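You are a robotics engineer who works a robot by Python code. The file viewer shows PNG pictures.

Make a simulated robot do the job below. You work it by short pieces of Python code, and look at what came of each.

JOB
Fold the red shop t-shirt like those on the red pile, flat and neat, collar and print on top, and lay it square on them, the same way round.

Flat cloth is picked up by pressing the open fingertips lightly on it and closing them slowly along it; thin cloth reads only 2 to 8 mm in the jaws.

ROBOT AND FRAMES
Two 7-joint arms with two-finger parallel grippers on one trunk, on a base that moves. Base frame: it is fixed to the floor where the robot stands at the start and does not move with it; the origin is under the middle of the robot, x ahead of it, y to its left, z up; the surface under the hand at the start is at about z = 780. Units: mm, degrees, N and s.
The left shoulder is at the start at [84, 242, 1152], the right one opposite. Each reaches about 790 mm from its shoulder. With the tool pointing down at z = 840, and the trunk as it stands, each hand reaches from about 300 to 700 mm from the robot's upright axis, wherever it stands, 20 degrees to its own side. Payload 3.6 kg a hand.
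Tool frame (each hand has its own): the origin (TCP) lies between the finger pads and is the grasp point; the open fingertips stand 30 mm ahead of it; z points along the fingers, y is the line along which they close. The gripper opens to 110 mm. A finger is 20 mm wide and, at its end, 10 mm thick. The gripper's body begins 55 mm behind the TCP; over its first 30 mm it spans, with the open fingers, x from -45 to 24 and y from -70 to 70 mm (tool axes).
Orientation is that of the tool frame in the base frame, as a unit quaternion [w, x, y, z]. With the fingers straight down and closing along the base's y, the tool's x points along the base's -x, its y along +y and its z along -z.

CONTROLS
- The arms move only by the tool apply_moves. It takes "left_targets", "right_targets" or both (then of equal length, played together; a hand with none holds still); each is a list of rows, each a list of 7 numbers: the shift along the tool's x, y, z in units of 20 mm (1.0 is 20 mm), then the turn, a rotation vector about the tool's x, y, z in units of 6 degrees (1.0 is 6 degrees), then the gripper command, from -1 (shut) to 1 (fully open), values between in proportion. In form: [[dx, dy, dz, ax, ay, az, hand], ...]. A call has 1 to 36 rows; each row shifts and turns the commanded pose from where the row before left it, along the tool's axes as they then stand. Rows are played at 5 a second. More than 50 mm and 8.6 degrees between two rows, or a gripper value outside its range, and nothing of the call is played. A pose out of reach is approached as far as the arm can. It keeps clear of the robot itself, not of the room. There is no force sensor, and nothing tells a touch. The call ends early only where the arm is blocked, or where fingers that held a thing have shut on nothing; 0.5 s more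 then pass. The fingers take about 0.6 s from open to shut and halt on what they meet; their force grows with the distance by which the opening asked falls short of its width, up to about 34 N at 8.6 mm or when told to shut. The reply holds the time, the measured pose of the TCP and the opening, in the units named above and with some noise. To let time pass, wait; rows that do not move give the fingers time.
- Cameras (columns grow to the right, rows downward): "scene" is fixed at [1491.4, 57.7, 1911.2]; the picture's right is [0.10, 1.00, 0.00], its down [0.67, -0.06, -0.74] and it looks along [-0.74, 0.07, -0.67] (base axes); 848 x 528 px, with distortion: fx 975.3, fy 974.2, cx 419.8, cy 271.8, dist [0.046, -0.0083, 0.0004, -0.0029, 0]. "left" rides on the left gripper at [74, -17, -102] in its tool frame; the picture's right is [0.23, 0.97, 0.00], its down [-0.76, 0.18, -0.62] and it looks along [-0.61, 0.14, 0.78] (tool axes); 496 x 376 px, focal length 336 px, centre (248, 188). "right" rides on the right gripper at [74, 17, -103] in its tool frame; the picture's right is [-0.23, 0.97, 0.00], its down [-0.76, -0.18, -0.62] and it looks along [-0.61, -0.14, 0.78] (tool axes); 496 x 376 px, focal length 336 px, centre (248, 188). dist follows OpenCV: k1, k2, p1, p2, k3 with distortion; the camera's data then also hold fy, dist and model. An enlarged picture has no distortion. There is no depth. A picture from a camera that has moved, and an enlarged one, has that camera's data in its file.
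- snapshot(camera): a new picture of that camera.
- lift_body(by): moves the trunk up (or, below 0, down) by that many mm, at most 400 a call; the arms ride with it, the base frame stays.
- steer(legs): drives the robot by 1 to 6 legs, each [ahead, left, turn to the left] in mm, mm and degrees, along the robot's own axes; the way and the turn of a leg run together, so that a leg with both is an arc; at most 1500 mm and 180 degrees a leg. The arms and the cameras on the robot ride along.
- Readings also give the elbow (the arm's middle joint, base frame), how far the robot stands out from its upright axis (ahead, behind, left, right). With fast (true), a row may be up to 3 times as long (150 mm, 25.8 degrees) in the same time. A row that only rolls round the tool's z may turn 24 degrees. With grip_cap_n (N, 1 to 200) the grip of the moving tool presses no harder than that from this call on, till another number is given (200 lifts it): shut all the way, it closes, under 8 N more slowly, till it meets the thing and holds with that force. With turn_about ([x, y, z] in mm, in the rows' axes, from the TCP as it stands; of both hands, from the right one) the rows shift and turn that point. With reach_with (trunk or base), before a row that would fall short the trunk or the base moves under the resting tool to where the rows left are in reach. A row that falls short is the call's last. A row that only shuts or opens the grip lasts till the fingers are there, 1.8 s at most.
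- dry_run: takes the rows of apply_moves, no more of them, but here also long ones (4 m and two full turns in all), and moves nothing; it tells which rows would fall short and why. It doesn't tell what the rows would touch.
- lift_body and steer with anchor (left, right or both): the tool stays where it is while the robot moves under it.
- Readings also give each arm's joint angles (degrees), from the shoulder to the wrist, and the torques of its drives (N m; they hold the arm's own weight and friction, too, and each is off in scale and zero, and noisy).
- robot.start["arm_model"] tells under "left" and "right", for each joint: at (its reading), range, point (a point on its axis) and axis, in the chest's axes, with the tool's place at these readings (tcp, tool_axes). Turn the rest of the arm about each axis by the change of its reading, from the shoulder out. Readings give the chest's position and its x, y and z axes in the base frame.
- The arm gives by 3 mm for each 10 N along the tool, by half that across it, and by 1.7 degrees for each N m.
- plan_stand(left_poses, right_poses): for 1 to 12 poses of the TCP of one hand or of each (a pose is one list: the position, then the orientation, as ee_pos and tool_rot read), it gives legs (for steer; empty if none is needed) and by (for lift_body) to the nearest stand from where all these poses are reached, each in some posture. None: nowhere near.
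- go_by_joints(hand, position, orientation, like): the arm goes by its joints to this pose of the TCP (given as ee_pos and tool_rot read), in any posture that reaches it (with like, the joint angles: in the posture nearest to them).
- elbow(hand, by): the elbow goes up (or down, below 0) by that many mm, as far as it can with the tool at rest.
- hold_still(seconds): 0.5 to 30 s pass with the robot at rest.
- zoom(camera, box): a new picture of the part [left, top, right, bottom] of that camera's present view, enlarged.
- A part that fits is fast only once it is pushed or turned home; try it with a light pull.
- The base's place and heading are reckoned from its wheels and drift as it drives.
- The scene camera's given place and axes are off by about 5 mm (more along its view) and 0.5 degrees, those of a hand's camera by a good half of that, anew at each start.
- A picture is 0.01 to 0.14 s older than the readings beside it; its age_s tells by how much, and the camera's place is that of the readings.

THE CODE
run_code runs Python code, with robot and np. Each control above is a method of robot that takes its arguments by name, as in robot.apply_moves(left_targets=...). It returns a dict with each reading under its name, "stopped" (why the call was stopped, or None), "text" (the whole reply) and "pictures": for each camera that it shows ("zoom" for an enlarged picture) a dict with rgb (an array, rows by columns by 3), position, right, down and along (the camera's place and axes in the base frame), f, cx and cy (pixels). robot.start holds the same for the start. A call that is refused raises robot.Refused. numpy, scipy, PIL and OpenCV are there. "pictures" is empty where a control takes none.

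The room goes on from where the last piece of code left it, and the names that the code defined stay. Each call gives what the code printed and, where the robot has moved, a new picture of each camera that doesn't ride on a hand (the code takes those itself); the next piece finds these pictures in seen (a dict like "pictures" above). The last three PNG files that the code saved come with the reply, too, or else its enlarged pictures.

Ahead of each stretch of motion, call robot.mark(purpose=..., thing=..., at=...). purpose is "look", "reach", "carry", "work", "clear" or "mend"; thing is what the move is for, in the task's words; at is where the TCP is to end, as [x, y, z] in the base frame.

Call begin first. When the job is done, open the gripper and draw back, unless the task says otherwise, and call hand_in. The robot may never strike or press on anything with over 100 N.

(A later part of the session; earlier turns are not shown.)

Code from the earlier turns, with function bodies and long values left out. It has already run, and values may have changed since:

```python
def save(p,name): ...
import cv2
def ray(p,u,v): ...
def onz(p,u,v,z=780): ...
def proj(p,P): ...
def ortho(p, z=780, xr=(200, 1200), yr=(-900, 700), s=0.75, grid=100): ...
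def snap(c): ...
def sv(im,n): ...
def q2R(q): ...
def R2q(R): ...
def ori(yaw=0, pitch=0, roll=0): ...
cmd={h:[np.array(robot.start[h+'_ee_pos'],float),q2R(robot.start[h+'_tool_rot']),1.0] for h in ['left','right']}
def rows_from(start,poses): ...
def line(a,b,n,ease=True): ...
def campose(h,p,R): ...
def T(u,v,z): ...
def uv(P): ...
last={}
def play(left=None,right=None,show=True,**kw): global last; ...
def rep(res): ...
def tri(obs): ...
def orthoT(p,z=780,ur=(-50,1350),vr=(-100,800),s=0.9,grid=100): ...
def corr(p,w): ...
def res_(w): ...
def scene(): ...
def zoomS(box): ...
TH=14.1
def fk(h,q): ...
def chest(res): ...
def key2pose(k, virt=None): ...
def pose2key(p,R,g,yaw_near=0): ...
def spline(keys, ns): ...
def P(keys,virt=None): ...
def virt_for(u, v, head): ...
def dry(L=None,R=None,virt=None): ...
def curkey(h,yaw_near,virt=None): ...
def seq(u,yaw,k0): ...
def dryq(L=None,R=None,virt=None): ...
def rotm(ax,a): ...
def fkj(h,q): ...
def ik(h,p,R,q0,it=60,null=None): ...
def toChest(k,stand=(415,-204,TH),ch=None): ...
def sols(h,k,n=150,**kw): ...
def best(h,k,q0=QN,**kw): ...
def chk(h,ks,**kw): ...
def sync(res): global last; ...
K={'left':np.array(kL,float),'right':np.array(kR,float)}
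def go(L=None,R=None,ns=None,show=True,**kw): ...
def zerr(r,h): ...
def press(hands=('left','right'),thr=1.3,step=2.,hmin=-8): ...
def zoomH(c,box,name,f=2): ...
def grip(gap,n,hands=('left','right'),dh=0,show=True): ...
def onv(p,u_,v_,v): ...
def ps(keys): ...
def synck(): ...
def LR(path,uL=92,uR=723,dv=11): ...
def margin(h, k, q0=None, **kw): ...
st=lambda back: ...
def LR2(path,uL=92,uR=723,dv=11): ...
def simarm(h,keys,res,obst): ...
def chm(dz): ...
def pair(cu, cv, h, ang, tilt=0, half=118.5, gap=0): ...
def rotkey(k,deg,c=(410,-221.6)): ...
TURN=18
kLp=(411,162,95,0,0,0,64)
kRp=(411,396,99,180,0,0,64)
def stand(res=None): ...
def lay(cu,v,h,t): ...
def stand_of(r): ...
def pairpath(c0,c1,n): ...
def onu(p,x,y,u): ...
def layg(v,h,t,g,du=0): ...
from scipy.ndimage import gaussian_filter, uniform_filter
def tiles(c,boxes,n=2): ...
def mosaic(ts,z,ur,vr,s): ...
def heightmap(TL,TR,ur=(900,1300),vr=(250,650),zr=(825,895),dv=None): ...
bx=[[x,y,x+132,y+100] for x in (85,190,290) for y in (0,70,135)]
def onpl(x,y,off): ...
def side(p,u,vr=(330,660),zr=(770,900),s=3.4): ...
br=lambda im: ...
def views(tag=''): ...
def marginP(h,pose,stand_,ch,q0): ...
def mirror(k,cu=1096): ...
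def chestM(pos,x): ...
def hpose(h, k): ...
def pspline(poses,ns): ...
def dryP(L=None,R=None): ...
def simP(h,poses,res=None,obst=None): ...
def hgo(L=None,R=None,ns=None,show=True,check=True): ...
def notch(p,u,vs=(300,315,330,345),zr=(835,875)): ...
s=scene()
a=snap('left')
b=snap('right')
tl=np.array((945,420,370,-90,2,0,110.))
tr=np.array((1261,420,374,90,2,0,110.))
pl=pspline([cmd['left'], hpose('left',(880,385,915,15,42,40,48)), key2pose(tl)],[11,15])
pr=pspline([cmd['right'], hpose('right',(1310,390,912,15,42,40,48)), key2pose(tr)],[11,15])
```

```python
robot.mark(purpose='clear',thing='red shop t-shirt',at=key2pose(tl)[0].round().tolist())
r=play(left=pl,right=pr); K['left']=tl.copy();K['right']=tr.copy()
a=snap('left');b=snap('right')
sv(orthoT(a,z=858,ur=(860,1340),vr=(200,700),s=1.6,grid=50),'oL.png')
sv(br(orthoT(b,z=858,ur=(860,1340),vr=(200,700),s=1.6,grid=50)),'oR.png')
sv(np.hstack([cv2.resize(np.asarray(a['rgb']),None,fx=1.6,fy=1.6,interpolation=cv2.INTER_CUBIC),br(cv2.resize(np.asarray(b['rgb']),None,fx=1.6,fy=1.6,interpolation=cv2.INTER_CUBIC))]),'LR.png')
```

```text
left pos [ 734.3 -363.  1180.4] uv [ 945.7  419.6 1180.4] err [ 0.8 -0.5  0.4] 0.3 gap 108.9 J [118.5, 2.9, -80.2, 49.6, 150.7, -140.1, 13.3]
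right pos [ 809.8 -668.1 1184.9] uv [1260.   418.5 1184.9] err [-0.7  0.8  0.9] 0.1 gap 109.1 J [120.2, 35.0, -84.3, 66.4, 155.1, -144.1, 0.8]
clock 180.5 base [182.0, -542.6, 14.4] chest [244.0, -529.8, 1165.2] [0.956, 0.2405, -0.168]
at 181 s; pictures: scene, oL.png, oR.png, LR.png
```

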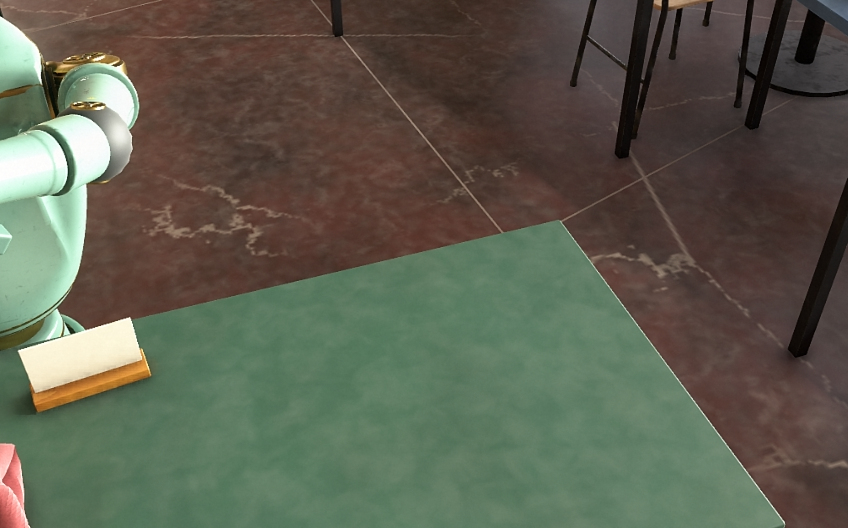

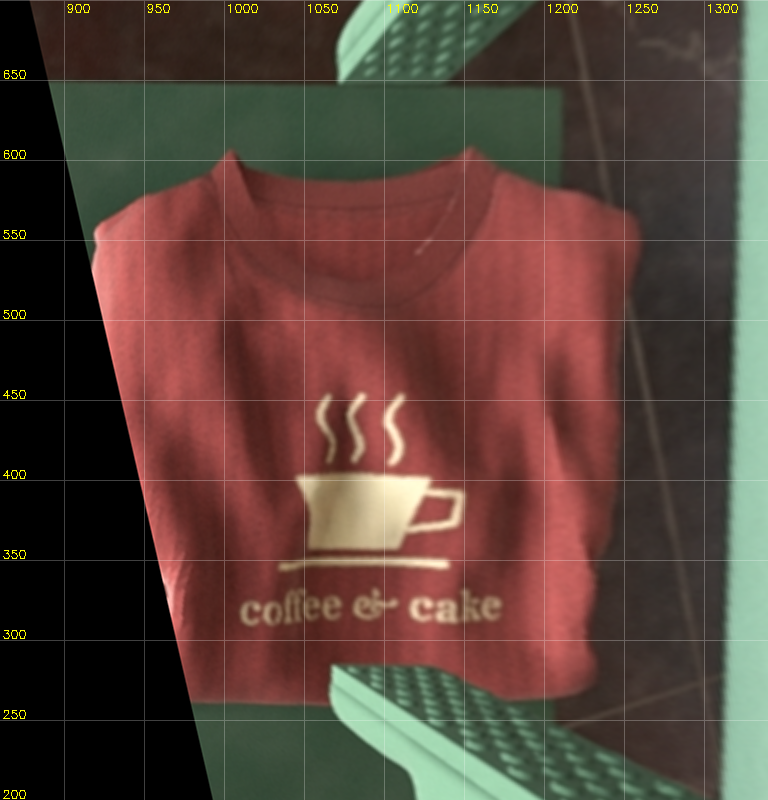

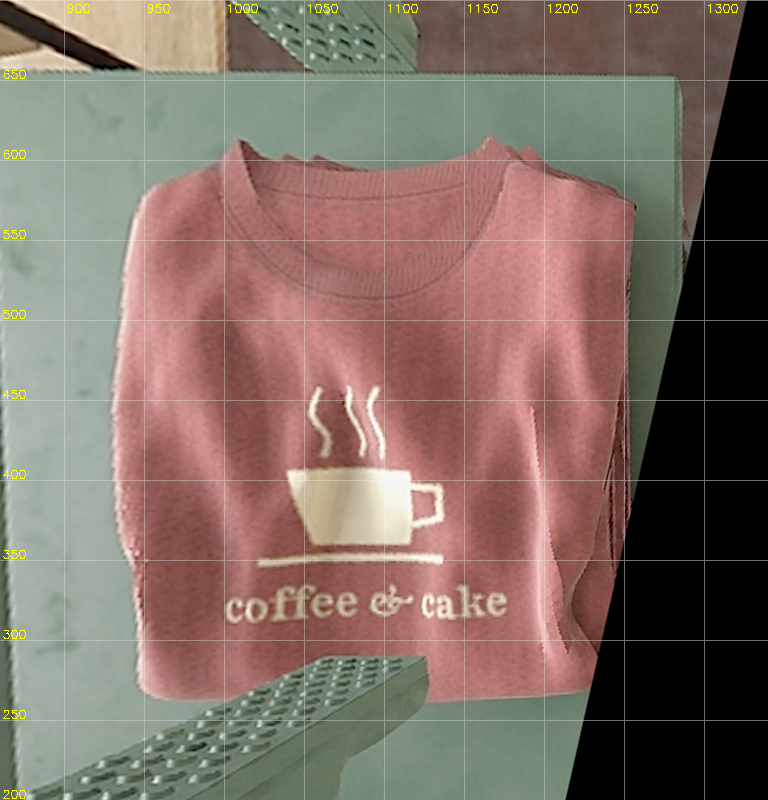

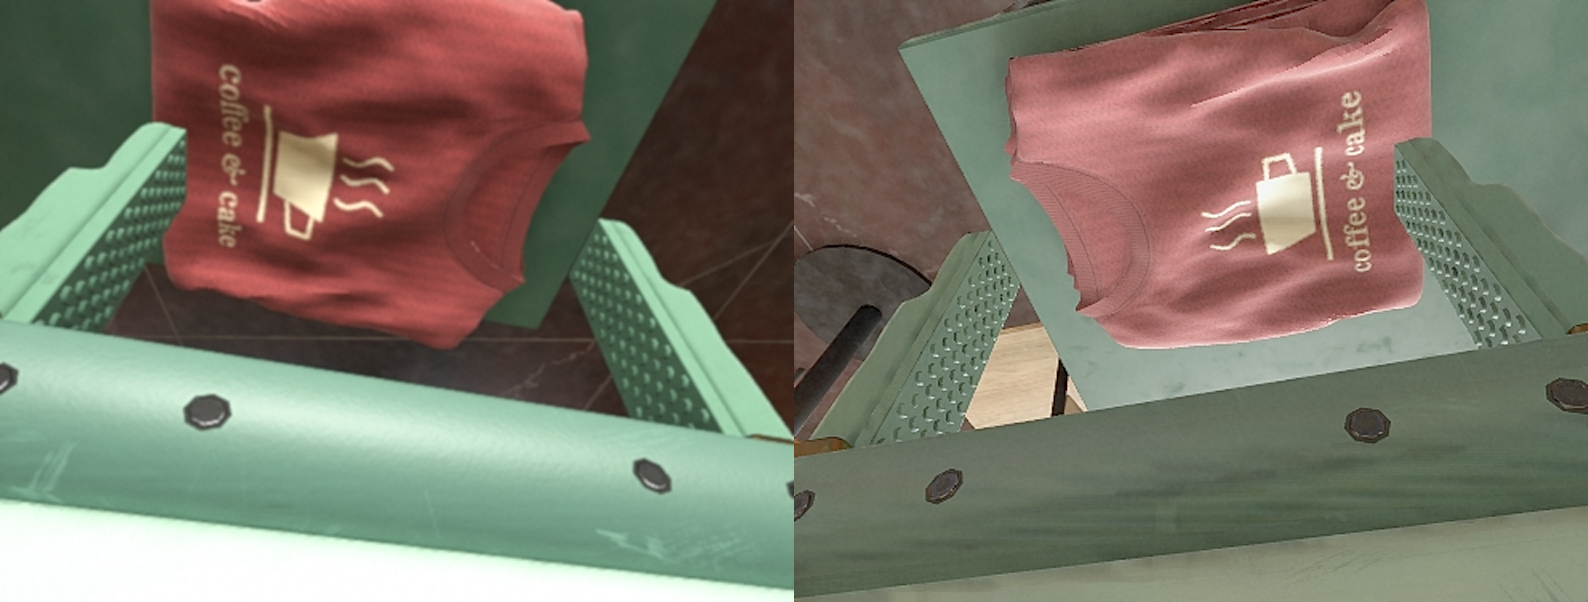

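```python
print(TURN,kLp,kRp)
def lay2(cu,v,h,t,half,ln=0,gap=0): return (cu-half,v,h,-90,t,-ln,gap),(cu+half,v,h+4,90,t,ln,gap)
for half,ln in [(70,0),(70,12),(70,20),(80,0),(80,12),(60,20)]:
    seq=[lay2(1103,*x,half,ln) for x in [(450,370,10),(520,414,30),(625,405,62),(650,375,68),(650,338,68),(612,325,66),(570,298,63),(450,192,55),(352,103,48),(306,65,45),(294,66,46)]]
    print(half,ln,dryq([s[0] for s in seq],[s[1] for s in seq]))
```

```text
18 (411, 162, 95, 0, 0, 0, 64) (411, 396, 99, 180, 0, 0, 64)
70 0 left hand would fall short: row 2 (row 2: joint 2 at its end; short by 38.0 mm and 10.0 degrees; another posture of the arm reaches the last pose)
70 12 every row is in reach
70 20 every row is in reach
80 0 every row is in reach
80 12 every row is in reach
60 20 every row is in reach
at 181 s; pictures: scene
```

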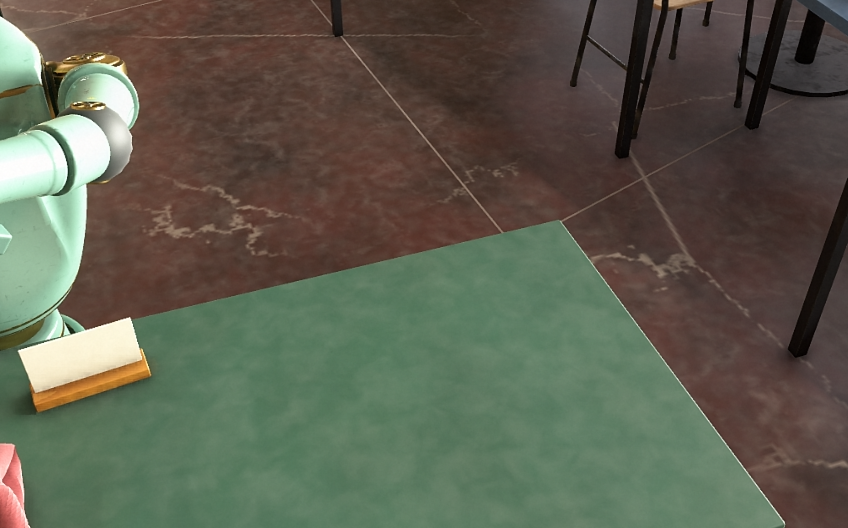

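```python
for half,ln in [(10,0),(30,0),(40,0),(50,0),(60,0),(70,0),(50,12),(40,20)]:
    seq=[lay2(1000,*x,half,ln) for x in [(400,300,10),(330,150,20)]]
    print(half,ln,dryq([s[0] for s in seq],[s[1] for s in seq]))
```

```text
10 0 right hand would fall short: row 1 (row 1: the arm would meet the other arm; short by 56.0 mm and 1.0 degrees; another posture of the arm reaches the last pose)
30 0 right hand would fall short: row 1, 2 (row 1: the arm would meet the other arm; short by 33.0 mm and 1.0 degrees; another posture of the arm reaches the last pose)
40 0 right hand would fall short: row 1, 2 (row 1: the arm would meet the other arm; short by 15.0 mm and 0.0 degrees; another posture of the arm reaches the last pose)
50 0 every row is in reach
60 0 every row is in reach
70 0 every row is in reach
50 12 every row is in reach
40 20 every row is in reach
at 181 s; pictures: scene
```

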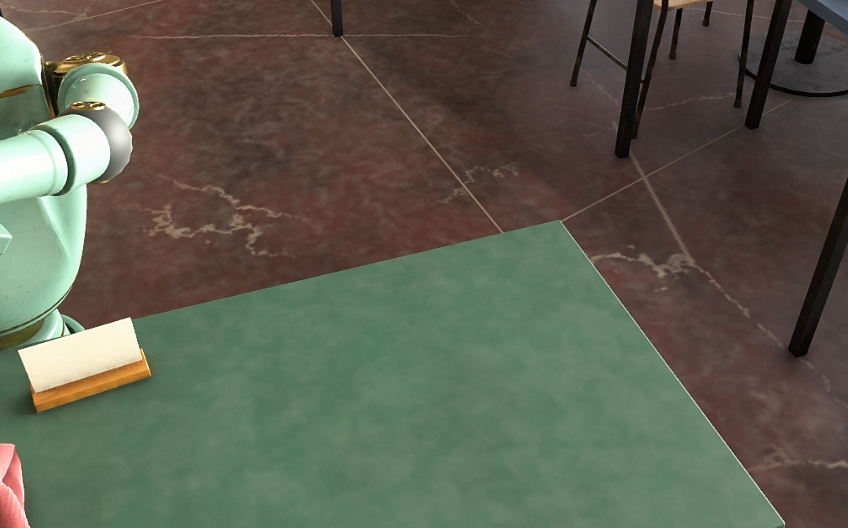

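```python
for turn in (18,30,40):
  for half in (65,72):
    vt=virt_for(410,-222,TH+turn)
    sL=[];sR=[]
    for (cv,h,ang) in [(330,330,-90+turn),(300,250,-45+turn/2),(280,100,0),(280,0,0),(280,170,0)]:
        a,b=pair(411,cv,h,ang,0,half,60); sL.append(a); sR.append(b)
    print(turn,half,dryq(sL,sR,vt))
```

```text
18 65 every row is in reach
18 72 every row is in reach
30 65 left hand would fall short: row 1, 2, 3, 4, 5 (row 1: joint 2 at its end; short by 81.0 mm and 0.0 degrees; no clear posture reaches the last pose from here; it does with the base -71.0 mm ahead and -71.0 to the left; it does with the tool turned by [-14.0, 4.0, 0.0] degrees about the base axes)
30 72 left hand would fall short: row 1, 2, 3, 4, 5 (row 1: joint 2 at its end; short by 72.0 mm and 0.0 degrees; no clear posture reaches the last pose from here; it does with the base -71.0 mm ahead and -71.0 to the left; it does with the tool turned by [-14.0, 4.0, 0.0] degrees about the base axes)
40 65 left hand would fall short: row 1, 2, 3, 4, 5 (row 1: joint 2 at its end; short by 159.0 mm and 1.0 degrees; no clear posture reaches the last pose from here; it does with the base 0.0 mm ahead and -100.0 to the left; it does with the tool turned by [-28.0, -10.0, 0.0] degrees about the base axes)
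40 72 left hand would fall short: row 1, 2, 3, 4, 5 (row 1: joint 2 at its end; short by 149.0 mm and 1.0 degrees; no clear posture reaches the last pose from here; it does with the base 0.0 mm ahead and -100.0 to the left; it does with the tool turned by [-28.0, -10.0, 0.0] degrees about the base axes)
at 181 s; pictures: scene
```

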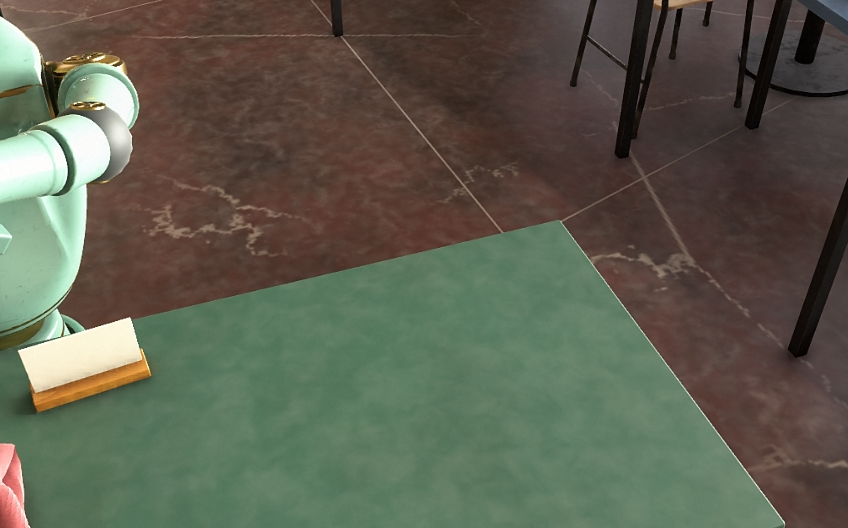

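```python
for t in (15,25,35,45):
    R_=[(1100,520,220,140,t*.7,0,44),(990,560,110,180,t,0,44),(990,560,70,180,t,0,44)]
    L_=[(900,450,300,-130,t*.7,0,56),(990,555,110,-180,t,0,56),(990,555,58,-180,t,0,56)]
    print(t,dryq(None,R_)); print('   ',dryq(L_,None))
```

```text
15 right hand would fall short: row 2, 3 (row 2: the arm is stretched; short by 64.0 mm and 16.0 degrees; no clear posture reaches the last pose from here; it does with the base 100.0 mm ahead and 0.0 to the left)
    left hand would fall short: row 2, 3 (row 2: the arm is stretched; short by 45.0 mm and 9.0 degrees; the last pose is in reach with the trunk moved by -200.0 mm)
25 every row is in reach
    every row is in reach
35 every row is in reach
    every row is in reach
45 every row is in reach
    every row is in reach
at 181 s; pictures: scene
```

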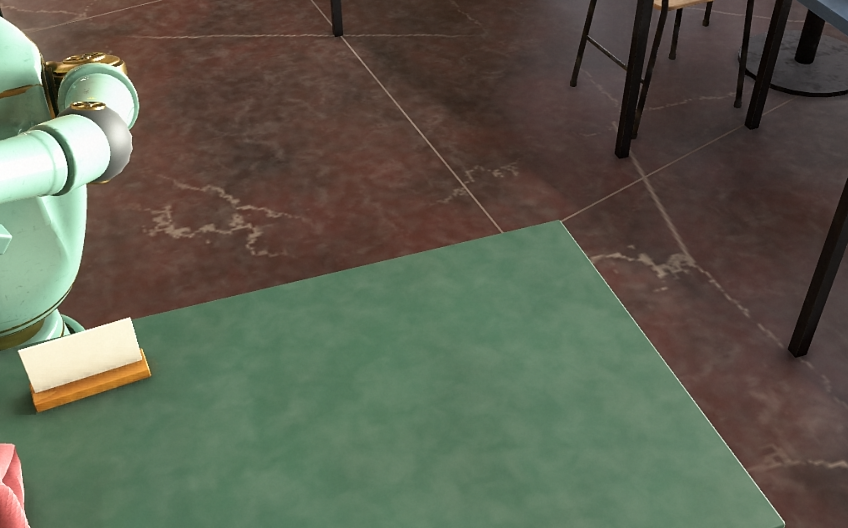

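```python
print(bx)
bxL=[[x,y,x+165,y+125] for x in (80,230) for y in (0,110)]
bxR=[[x,y,x+165,y+125] for x in (115,250) for y in (0,110)]
TL=tiles('left',bxL); TR=tiles('right',bxR)
zs_,(sc,sh,C)=heightmap(TL,TR,zr=(830,895))
Cs=np.array([gaussian_filter(c,3) for c in C]); Z=zs_[Cs.argmax(0)]; Q=Cs.max(0); print(sc,sh)
for v_ in range(600,270,-20):
    print(v_,' '.join(('%3d'%Z[int((650-v_)*1.2),int((u_-900)*1.2)] if Q[int((650-v_)*1.2),int((u_-900)*1.2)]>.3 else '  .') for u_ in range(940,1270,20)))
print('   ',' '.join('%3d'%(u_%1000) for u_ in range(940,1270,20)))
Zc=cv2.applyColorMap(np.clip((Z-835)*5,0,255).astype('uint8'),cv2.COLORMAP_JET)[...,::-1].copy(); Zc[Q<.3]=0
sv(cv2.resize(Zc,None,fx=1.6,fy=1.6),'Z.png')
```

```text
[[85, 0, 217, 100], [85, 70, 217, 170], [85, 135, 217, 235], [190, 0, 322, 100], [190, 70, 322, 170], [190, 135, 322, 235], [290, 0, 422, 100], [290, 70, 422, 170], [290, 135, 422, 235]]
0.38765422 4
600   . 860 860 856 855 842 831 845 860 853 848 831   . 849 844   .   .
580 854 860 860 857 857 849 831 879 866 860 854 854 855 848 849 846 857
560 894   . 862 857 857 855 854 854 853 853 853 854 857 862 866 854 893
540   . 865 862 859 856 854 853 851 851 853 853 854 858 864 869 845 863
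520 843 867 867 865 863 862   . 859 858 856 854 856 859 864 871 859 847
500 834 868 870 869 865 866 869 869 866 859 856 856 859 864 871 846 865
480 833 832 871 830 863 865 869 872 847   . 857 857 860 864 870 845 868
460 864 886 871 871 862 861 864 830 873 831 880 857 894 866 867 892 871
440 881 865 868 872 840 861 864 860 872 872 881 858 863 870 866   .   .
420 869 868 867 871 854 863 864 856 847 872 846 862 862 871 869 862   .
400   .   . 868 880 830 866 847 855 880 871 871 867 855 869 873 863 881
380   .   . 848 869 872 868 837 851 856   . 870 869 853 865 890 861   .
360   . 882   . 869 880 856 839 838 853 854 865 866 850 864 887 844   .
340   . 878   .   . 871 846 830 837 850 864 863   . 857 881   .   .   .
320   .   . 882   .   . 830   . 850   .   .   . 830 856 866 839   .   .
300   .   . 850   .   . 841   . 873 873 864 870 846 857 866   .   .   .
280   .   .   .   .   .   .   . 843 839 854   .   .   .   . 838   .   .
    940 960 980   0  20  40  60  80 100 120 140 160 180 200 220 240 260
at 181 s; pictures: Z.png
```

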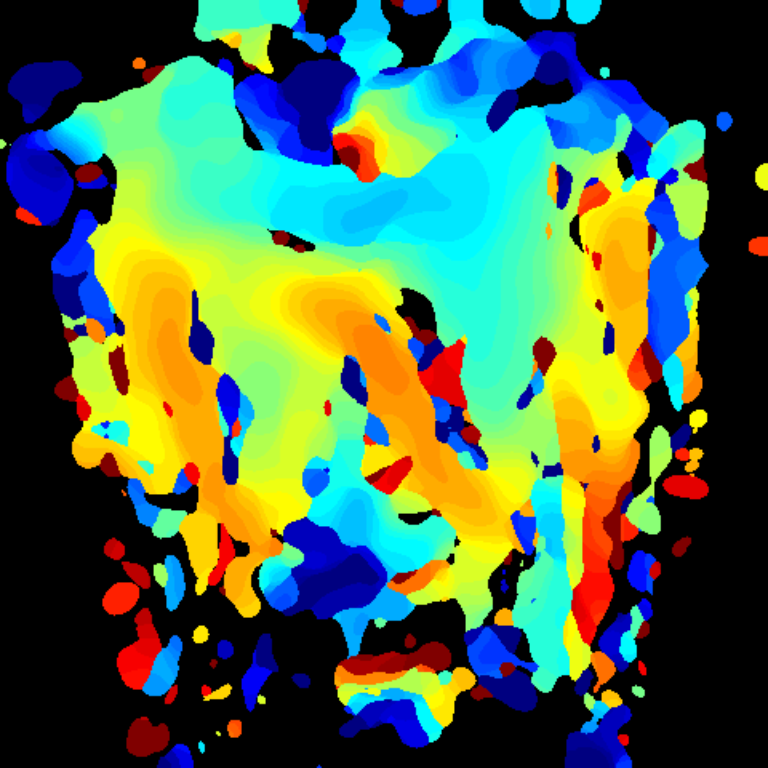

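```python
R_=[(1100,515,230,138,18,0,60),(996,570,108,180,28,0,52)]
L_=[(870,480,270,-95,16,0,70),(830,535,150,-100,26,0,56)]
pl=P(spline([K['left']]+[np.array(k,float) for k in L_],[8,9])); pr=P(spline([K['right']]+[np.array(k,float) for k in R_],[8,9]))
t_=dryP(pl,pr); print(t_)
for h,pp in (('left',pl),('right',pr)):
    rr=np.array(rows_from(cmd[h],pp)); print(h,np.linalg.norm(rr[:,:3],axis=1).max()*20,np.linalg.norm(rr[:,3:6],axis=1).max()*6)
if 'every row' in t_:
    robot.mark(purpose='mend',thing='red shop t-shirt',at=key2pose(R_[-1])[0].round().tolist())
    r=go(L_,R_,[8,9])
    a=snap('left');b=snap('right')
    sv(np.hstack([cv2.resize(np.asarray(a['rgb']),None,fx=1.6,fy=1.6,interpolation=cv2.INTER_CUBIC),br(cv2.resize(np.asarray(b['rgb']),None,fx=1.6,fy=1.6,interpolation=cv2.INTER_CUBIC))]),'LR.png')
    sv(br(orthoT(b,z=857,ur=(900,1120),vr=(450,650),s=3,grid=50)),'oR.png')
```

```text
every row is in reach
left 21.519675637441726 2.4288575261201166
right 38.44657824503566 8.086493745630086
left pos [ 805.3 -226.2  957.6] uv [830.3 521.7 957.6] err [-0.  -0.3  0.6] 0.1 gap 57.8 J [84.2, 22.5, -68.8, 70.6, 82.5, -96.3, -26.6]
right pos [ 877.7 -377.3  915.8] uv [994.5 555.1 915.8] err [-1.1  1.3  1.3] 0.2 gap 53.8 J [86.6, -10.7, -70.4, 27.9, 68.9, -78.6, -117.0]
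clock 184.9 base [182.0, -542.6, 14.4] chest [244.1, -529.6, 1165.2] [0.956, 0.2405, -0.1681]
at 185 s; pictures: scene, LR.png, oR.png
```

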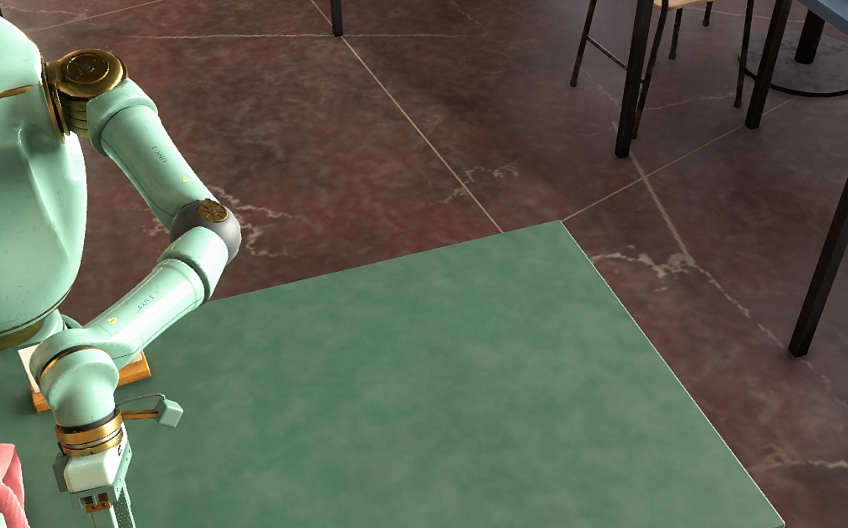

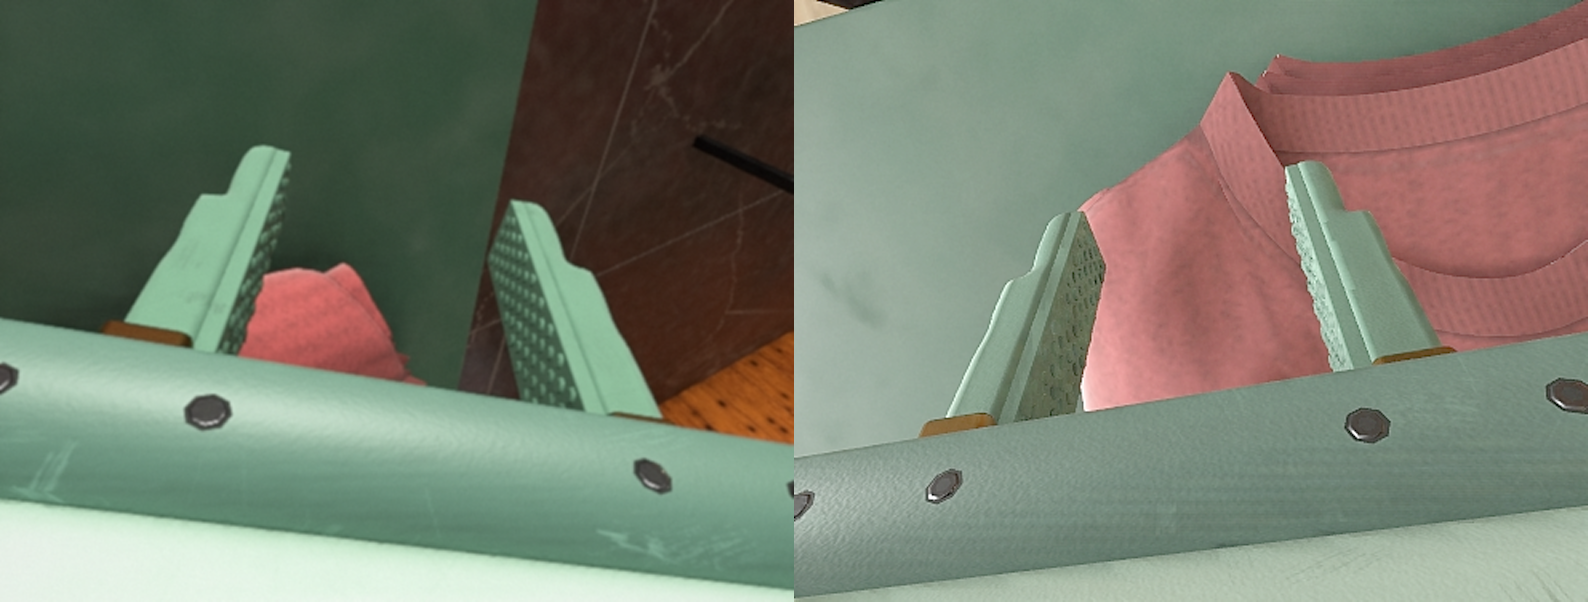

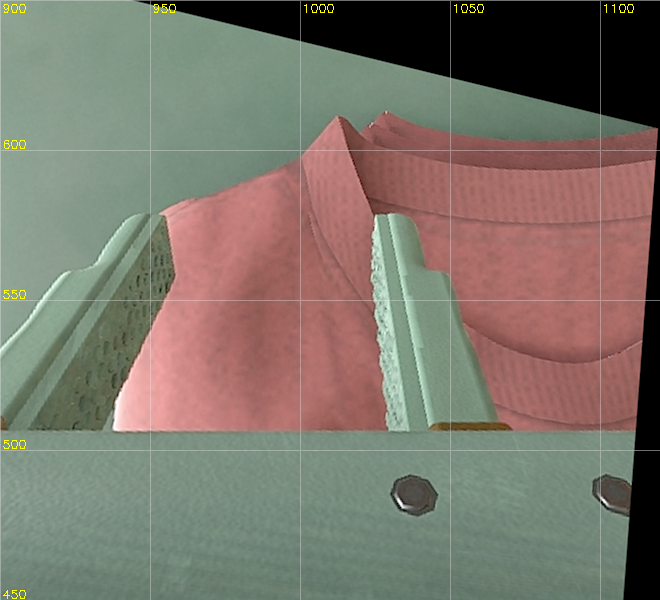

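```python
robot.mark(purpose='mend',thing='red shop t-shirt',at=key2pose((1008,574,80,180,28,0,54))[0].round().tolist())
r=go([(850,535,135,-105,26,-18,56)],[(1008,574,80,180,28,0,54)],[6])
print(zerr(r,'right'))
a=snap('left');b=snap('right')
sv(np.hstack([cv2.resize(np.asarray(a['rgb']),None,fx=1.6,fy=1.6,interpolation=cv2.INTER_CUBIC),br(cv2.resize(np.asarray(b['rgb']),None,fx=1.6,fy=1.6,interpolation=cv2.INTER_CUBIC))]),'LR.png')
```

```text
left pos [ 807.8 -236.2  940.9] uv [840.6 521.7 940.9] err [-0.8 -0.1  0.3] 0.2 gap 57.8 J [77.6, 26.2, -61.0, 70.6, 87.7, -81.4, -49.0]
right pos [ 884.9 -388.   887.8] uv [1006.6  559.5  887.8] err [-0.7  1.2  1.3] 0.2 gap 53.8 J [84.9, -11.9, -70.7, 22.0, 67.2, -72.5, -122.0]
clock 186.5 base [182.0, -542.6, 14.4] chest [244.0, -529.5, 1165.2] [0.956, 0.2405, -0.168]
1.3115722142321147
at 187 s; pictures: scene, LR.png
```

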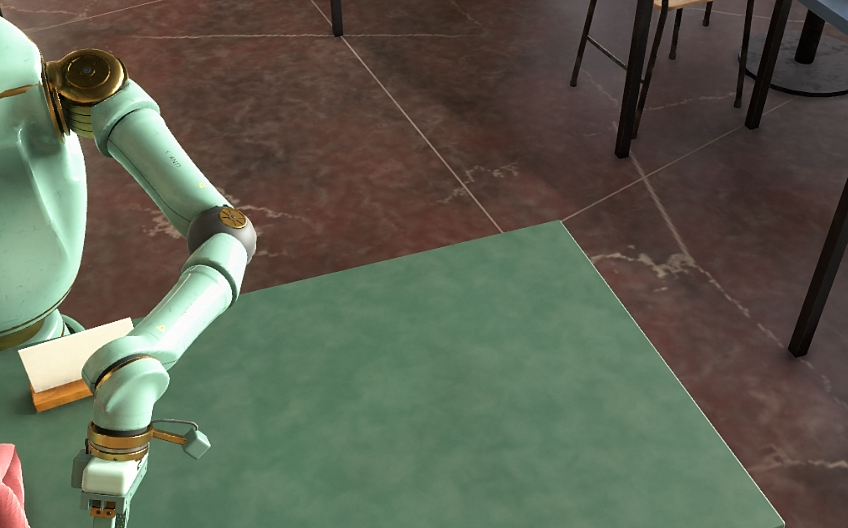

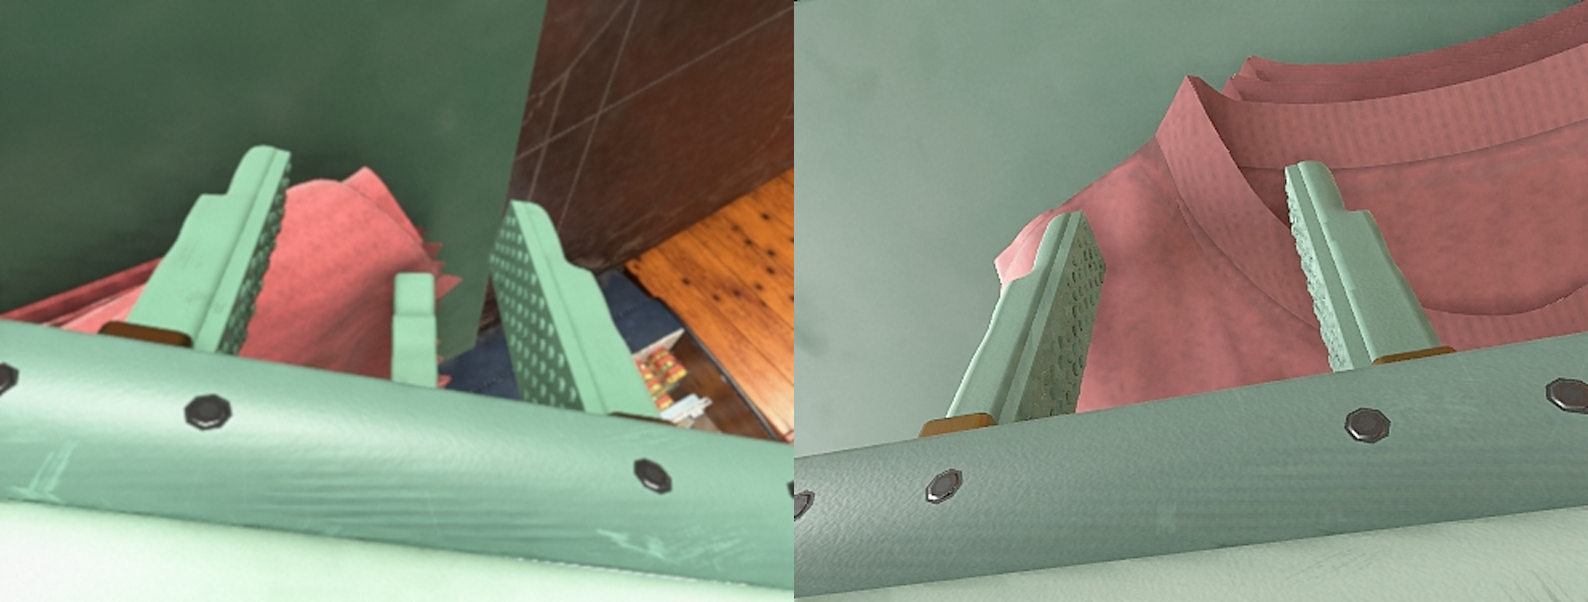

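```python
def LRv(n='LR.png',f=1.6):
    a=snap('left');b=snap('right')
    sv(np.hstack([cv2.resize(np.asarray(a['rgb']),None,fx=f,fy=f,interpolation=cv2.INTER_CUBIC),br(cv2.resize(np.asarray(b['rgb']),None,fx=f,fy=f,interpolation=cv2.INTER_CUBIC))]),n); return a,b
k0=K['right'].copy()
ks=[]
for i in range(1,11):
    k=k0.copy(); k[2]=80-min(i,2)*1.25; k[6]=54*(1-max(i-1,0)/9); ks.append(k)
ks.append(ks[-1])
r=play(right=P(ks)); K['right']=ks[-1].copy()
a,b=LRv()
```

```text
left pos [ 808.  -236.5  941.2] uv [841.  521.9 941.2] err [-0.6 -0.4  0.6] 0.2 gap 57.8 J [77.6, 26.2, -61.0, 70.6, 87.7, -81.4, -48.9]
right pos [ 885.1 -388.   885.3] uv [1006.7  559.7  885.3] err [-0.5  1.2  1.3] 0.4 gap 0.0 J [84.9, -12.6, -70.7, 20.6, 66.9, -71.8, -122.7]
clock 190.6 base [182.0, -542.6, 14.4] chest [244.1, -529.6, 1165.1] [0.956, 0.2405, -0.1681]
at 191 s; pictures: scene, LR.png
```

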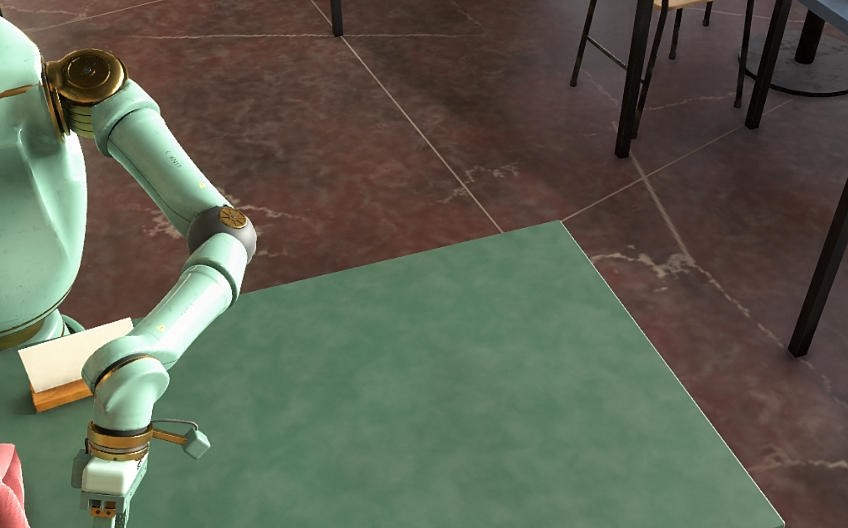

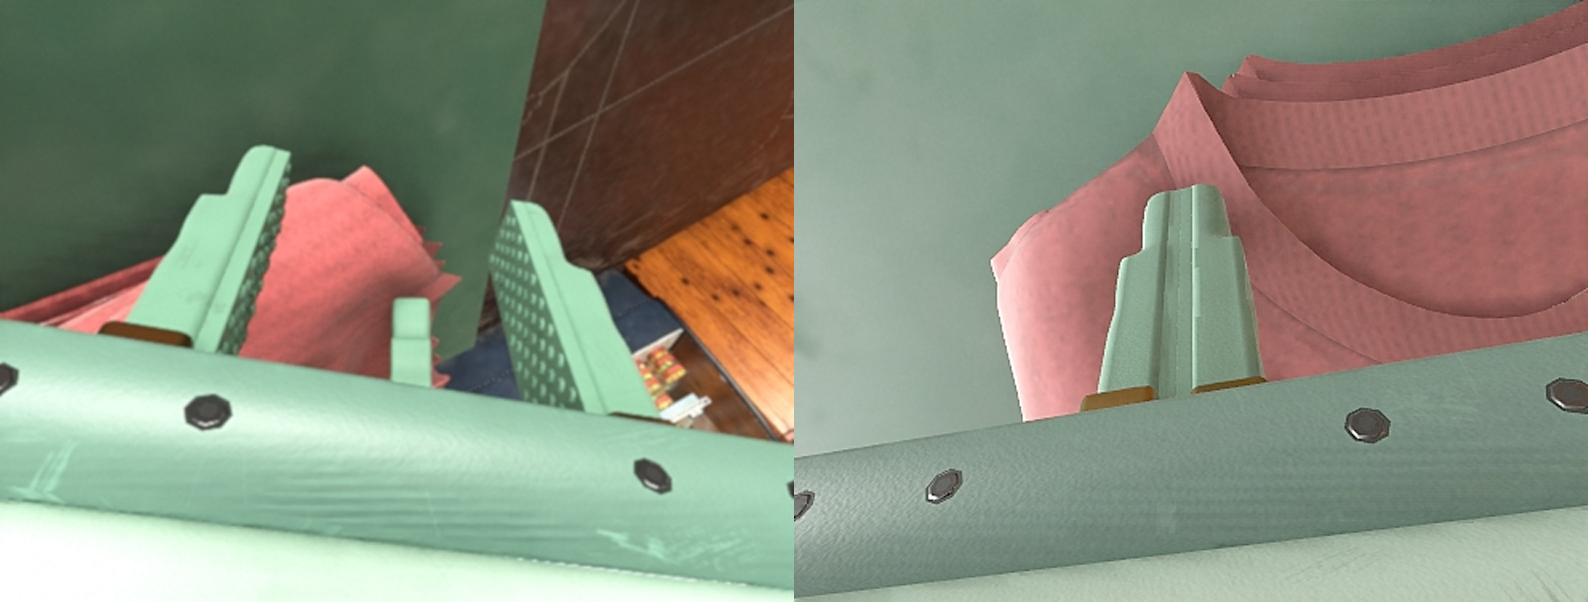

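```python
Pc,e=tri([(a,461/1.6,279/1.6),(b,394/1.6,72/1.6)]); print('collar tip',uv(Pc).round(1),e)
p_,R_=np.array(last['right_ee_pos']),q2R(last['right_tool_rot'])
for x in (-10,10):
    for y in (-10,10):
        X=p_+R_.apply([x,y,30]); print(x,y,uv(X).round(1),(proj(a,X)*1.6).round(),(proj(b,X)*1.6+[794,0]).round())
za=zoomH('left',[215,125,315,250],'zL.png',2); zb=zoomH('right',[170,20,350,160],'zR.png',2)
```

```text
collar tip [1014.5  611.4  846.5] [2.4, 2.4]
-10 -10 [996.9 565.1 854.1] [404. 300.] [1163.  252.]
-10 10 [1016.9  565.   854.2] [405. 318.] [1230.  239.]
10 -10 [996.9 582.7 863.5] [439. 300.] [1144.  191.]
10 10 [1016.9  582.7  863.6] [438. 318.] [1216.  176.]
at 191 s; pictures: zL.png, zR.png
```

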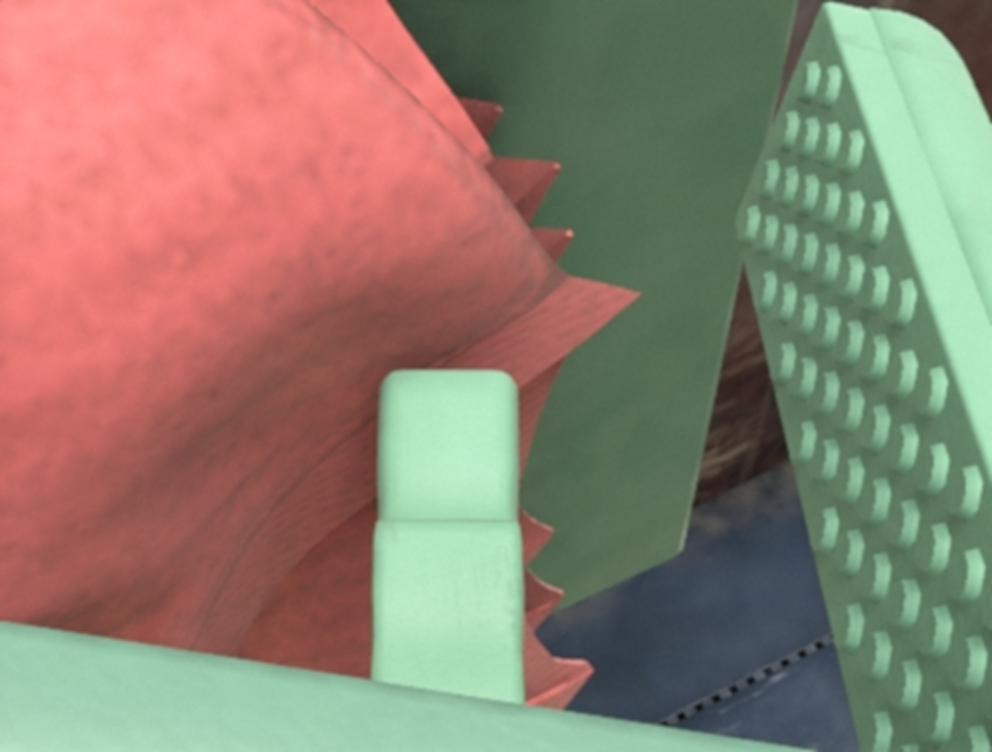

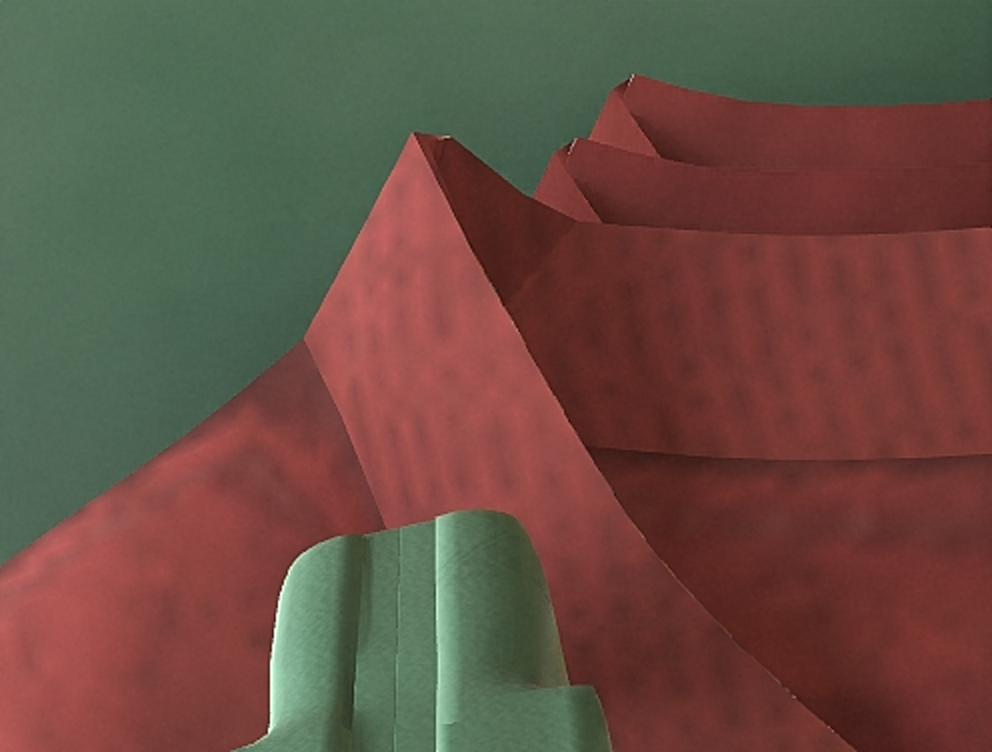

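```python
def zl(box=[170,100,310,240],n=3):
    return np.mean([np.asarray(robot.zoom(camera='left',box=box)['pictures']['zoom']['rgb'],float) for i in range(n)],0)
I0=zl()
k0=K['right'].copy(); ks=[]
for g,h in [(20,77.5),(40,77.5),(54,77.5),(54,75),(54,72.5),(54,70.5)]:
    k=k0.copy();k[6]=g;k[2]=h;ks.append(k)
r=play(right=P(ks)); K['right']=ks[-1].copy()
I1=zl()
D=np.clip(128+4*(gaussian_filter(I1[...,0]-I0[...,0],1.5)),0,255)
sv(np.hstack([I0,I1,np.dstack([D]*3)]).astype('uint8'),'D.png')
a,b=LRv()
```

```text
left pos [ 807.5 -236.6  941. ] uv [840.9 521.3 941. ] err [-1.1 -0.5  0.4] 0.2 gap 57.8 J [77.4, 26.1, -61.0, 70.4, 87.6, -81.2, -49.1]
right pos [ 885.2 -387.5  880. ] uv [1006.2  559.9  880. ] err [-0.4  1.7  3. ] 0.4 gap 53.8 J [84.8, -14.3, -69.9, 16.3, 66.4, -68.8, -125.7]
clock 192.9 base [181.9, -542.6, 14.4] chest [243.6, -530.0, 1166.4] [0.9562, 0.2405, -0.1666]
at 193 s; pictures: scene, D.png, LR.png
```

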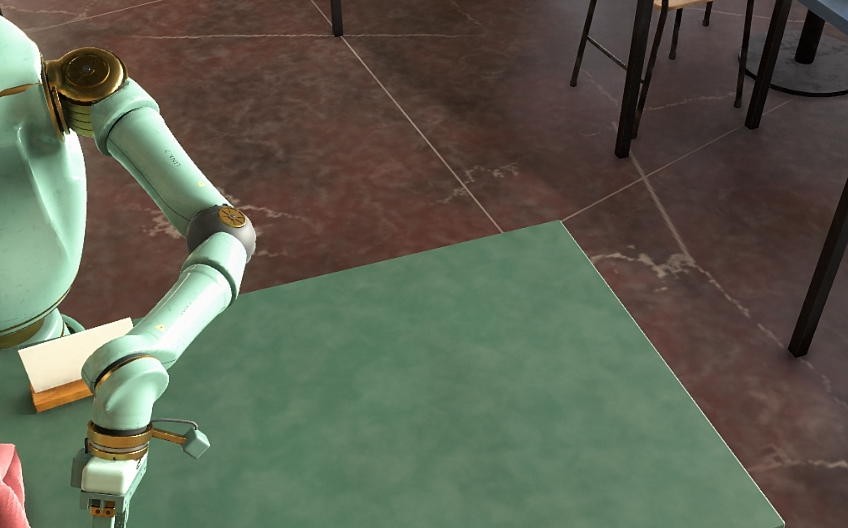

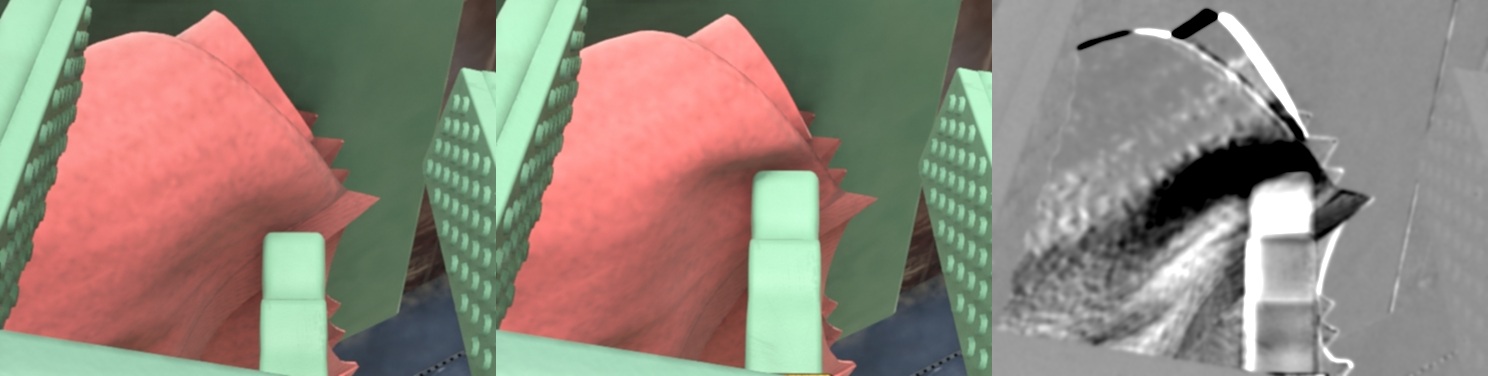

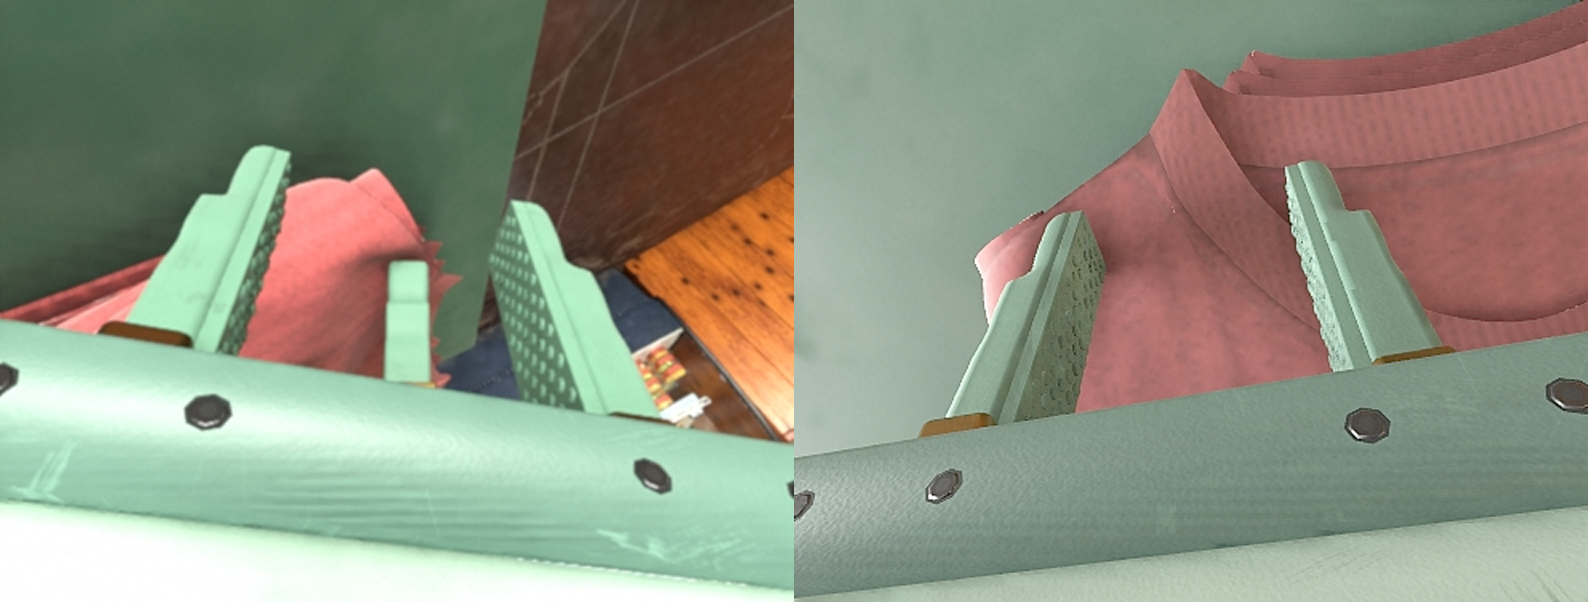

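```python
zb=zoomH('right',[150,60,400,250],'zR.png',2)
sv(br(cv2.resize(np.asarray(zb['rgb']),None,fx=2,fy=2,interpolation=cv2.INTER_CUBIC)),'zR.png')
print(last['right_joint torques'])
```

```text
[13.23, -0.9, 0.47, 3.69, -0.06, 0.2, 0.08]
at 193 s; pictures: zR.png
```

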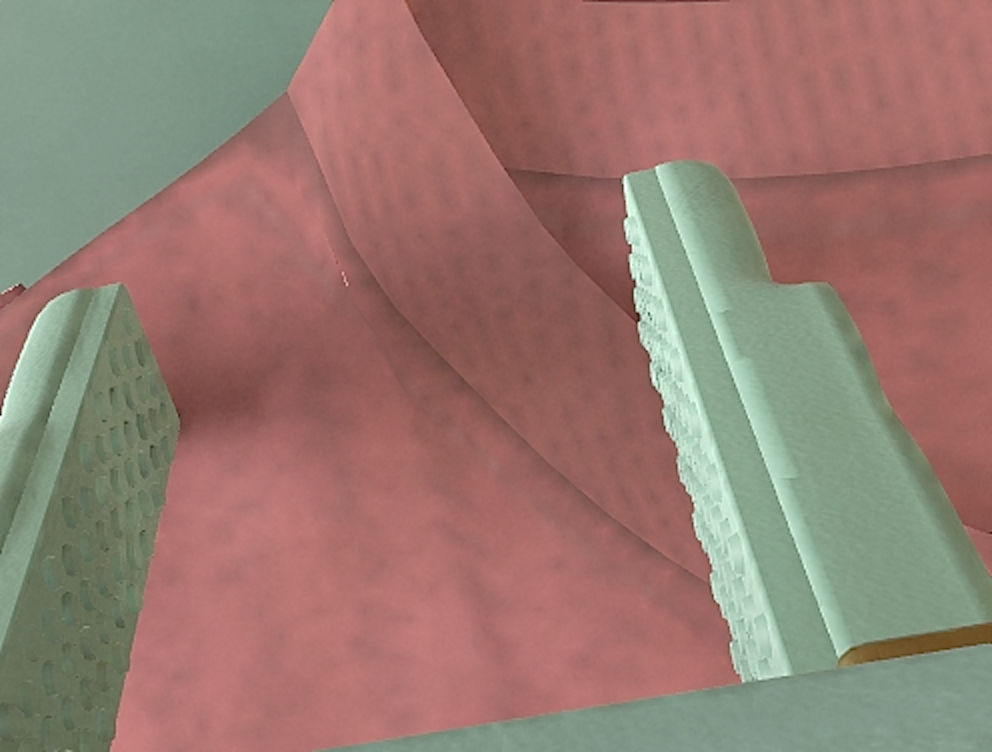

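```python
def keyfix(k,tgt,sy):
    # shifts key k so that the lower inner corner of the finger on side sy lies at tgt (u,v,z)
    k=np.array(k,float); p,R,g=key2pose(k); X=uv(p+R.apply([-10,sy*k[6]/2,30])); k[:3]+=np.array(tgt)-X; return k
p,R,g=key2pose(K['right']); X0=uv(p+R.apply([-10,-27,30])); print(X0)
ks=[keyfix((1008,574,70,180,28,ln,g_),X0+[0,0,1.0],-1) for ln,g_ in [(2.5,54),(5,54),(5,54)]+[(5,54*(1-i/10)) for i in range(1,11)]+[(5,0)]]
p,R,g=key2pose(ks[2]); print(uv(p+R.apply([-10,27,30])),ks[-1])
print(dryP(None,P(ks)))
r=play(right=P(ks)); K['right']=ks[-1].copy()
a,b=LRv()
```

```text
[981.         565.17052407 845.80528437]
[1034.7945137   567.38004978  842.6497709 ] [981.  574.   71.5 180.   28.    5.    0. ]
right hand would fall short: row 13 (row 13: the arm is stretched; short by 4.0 mm and 0.0 degrees; the last pose is in reach with the trunk moved by -100.0 mm)
left pos [ 807.3 -236.4  941.5] uv [840.7 521.2 941.5] err [-1.3 -0.3  0.9] 0.2 gap 57.8 J [77.4, 26.1, -61.0, 70.3, 87.6, -81.1, -49.2]
right pos [ 878.4 -368.   880.1] uv [985.7 558.1 880.1] err [-1.3 -2.4  2.2] 0.4 gap 2.9 J [85.0, -17.1, -66.0, 11.6, 66.8, -64.0, -131.9]
clock 196.1 base [181.9, -542.6, 14.4] chest [243.2, -530.0, 1166.7] [0.9563, 0.2408, -0.166]
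at 196 s; pictures: scene, LR.png
```

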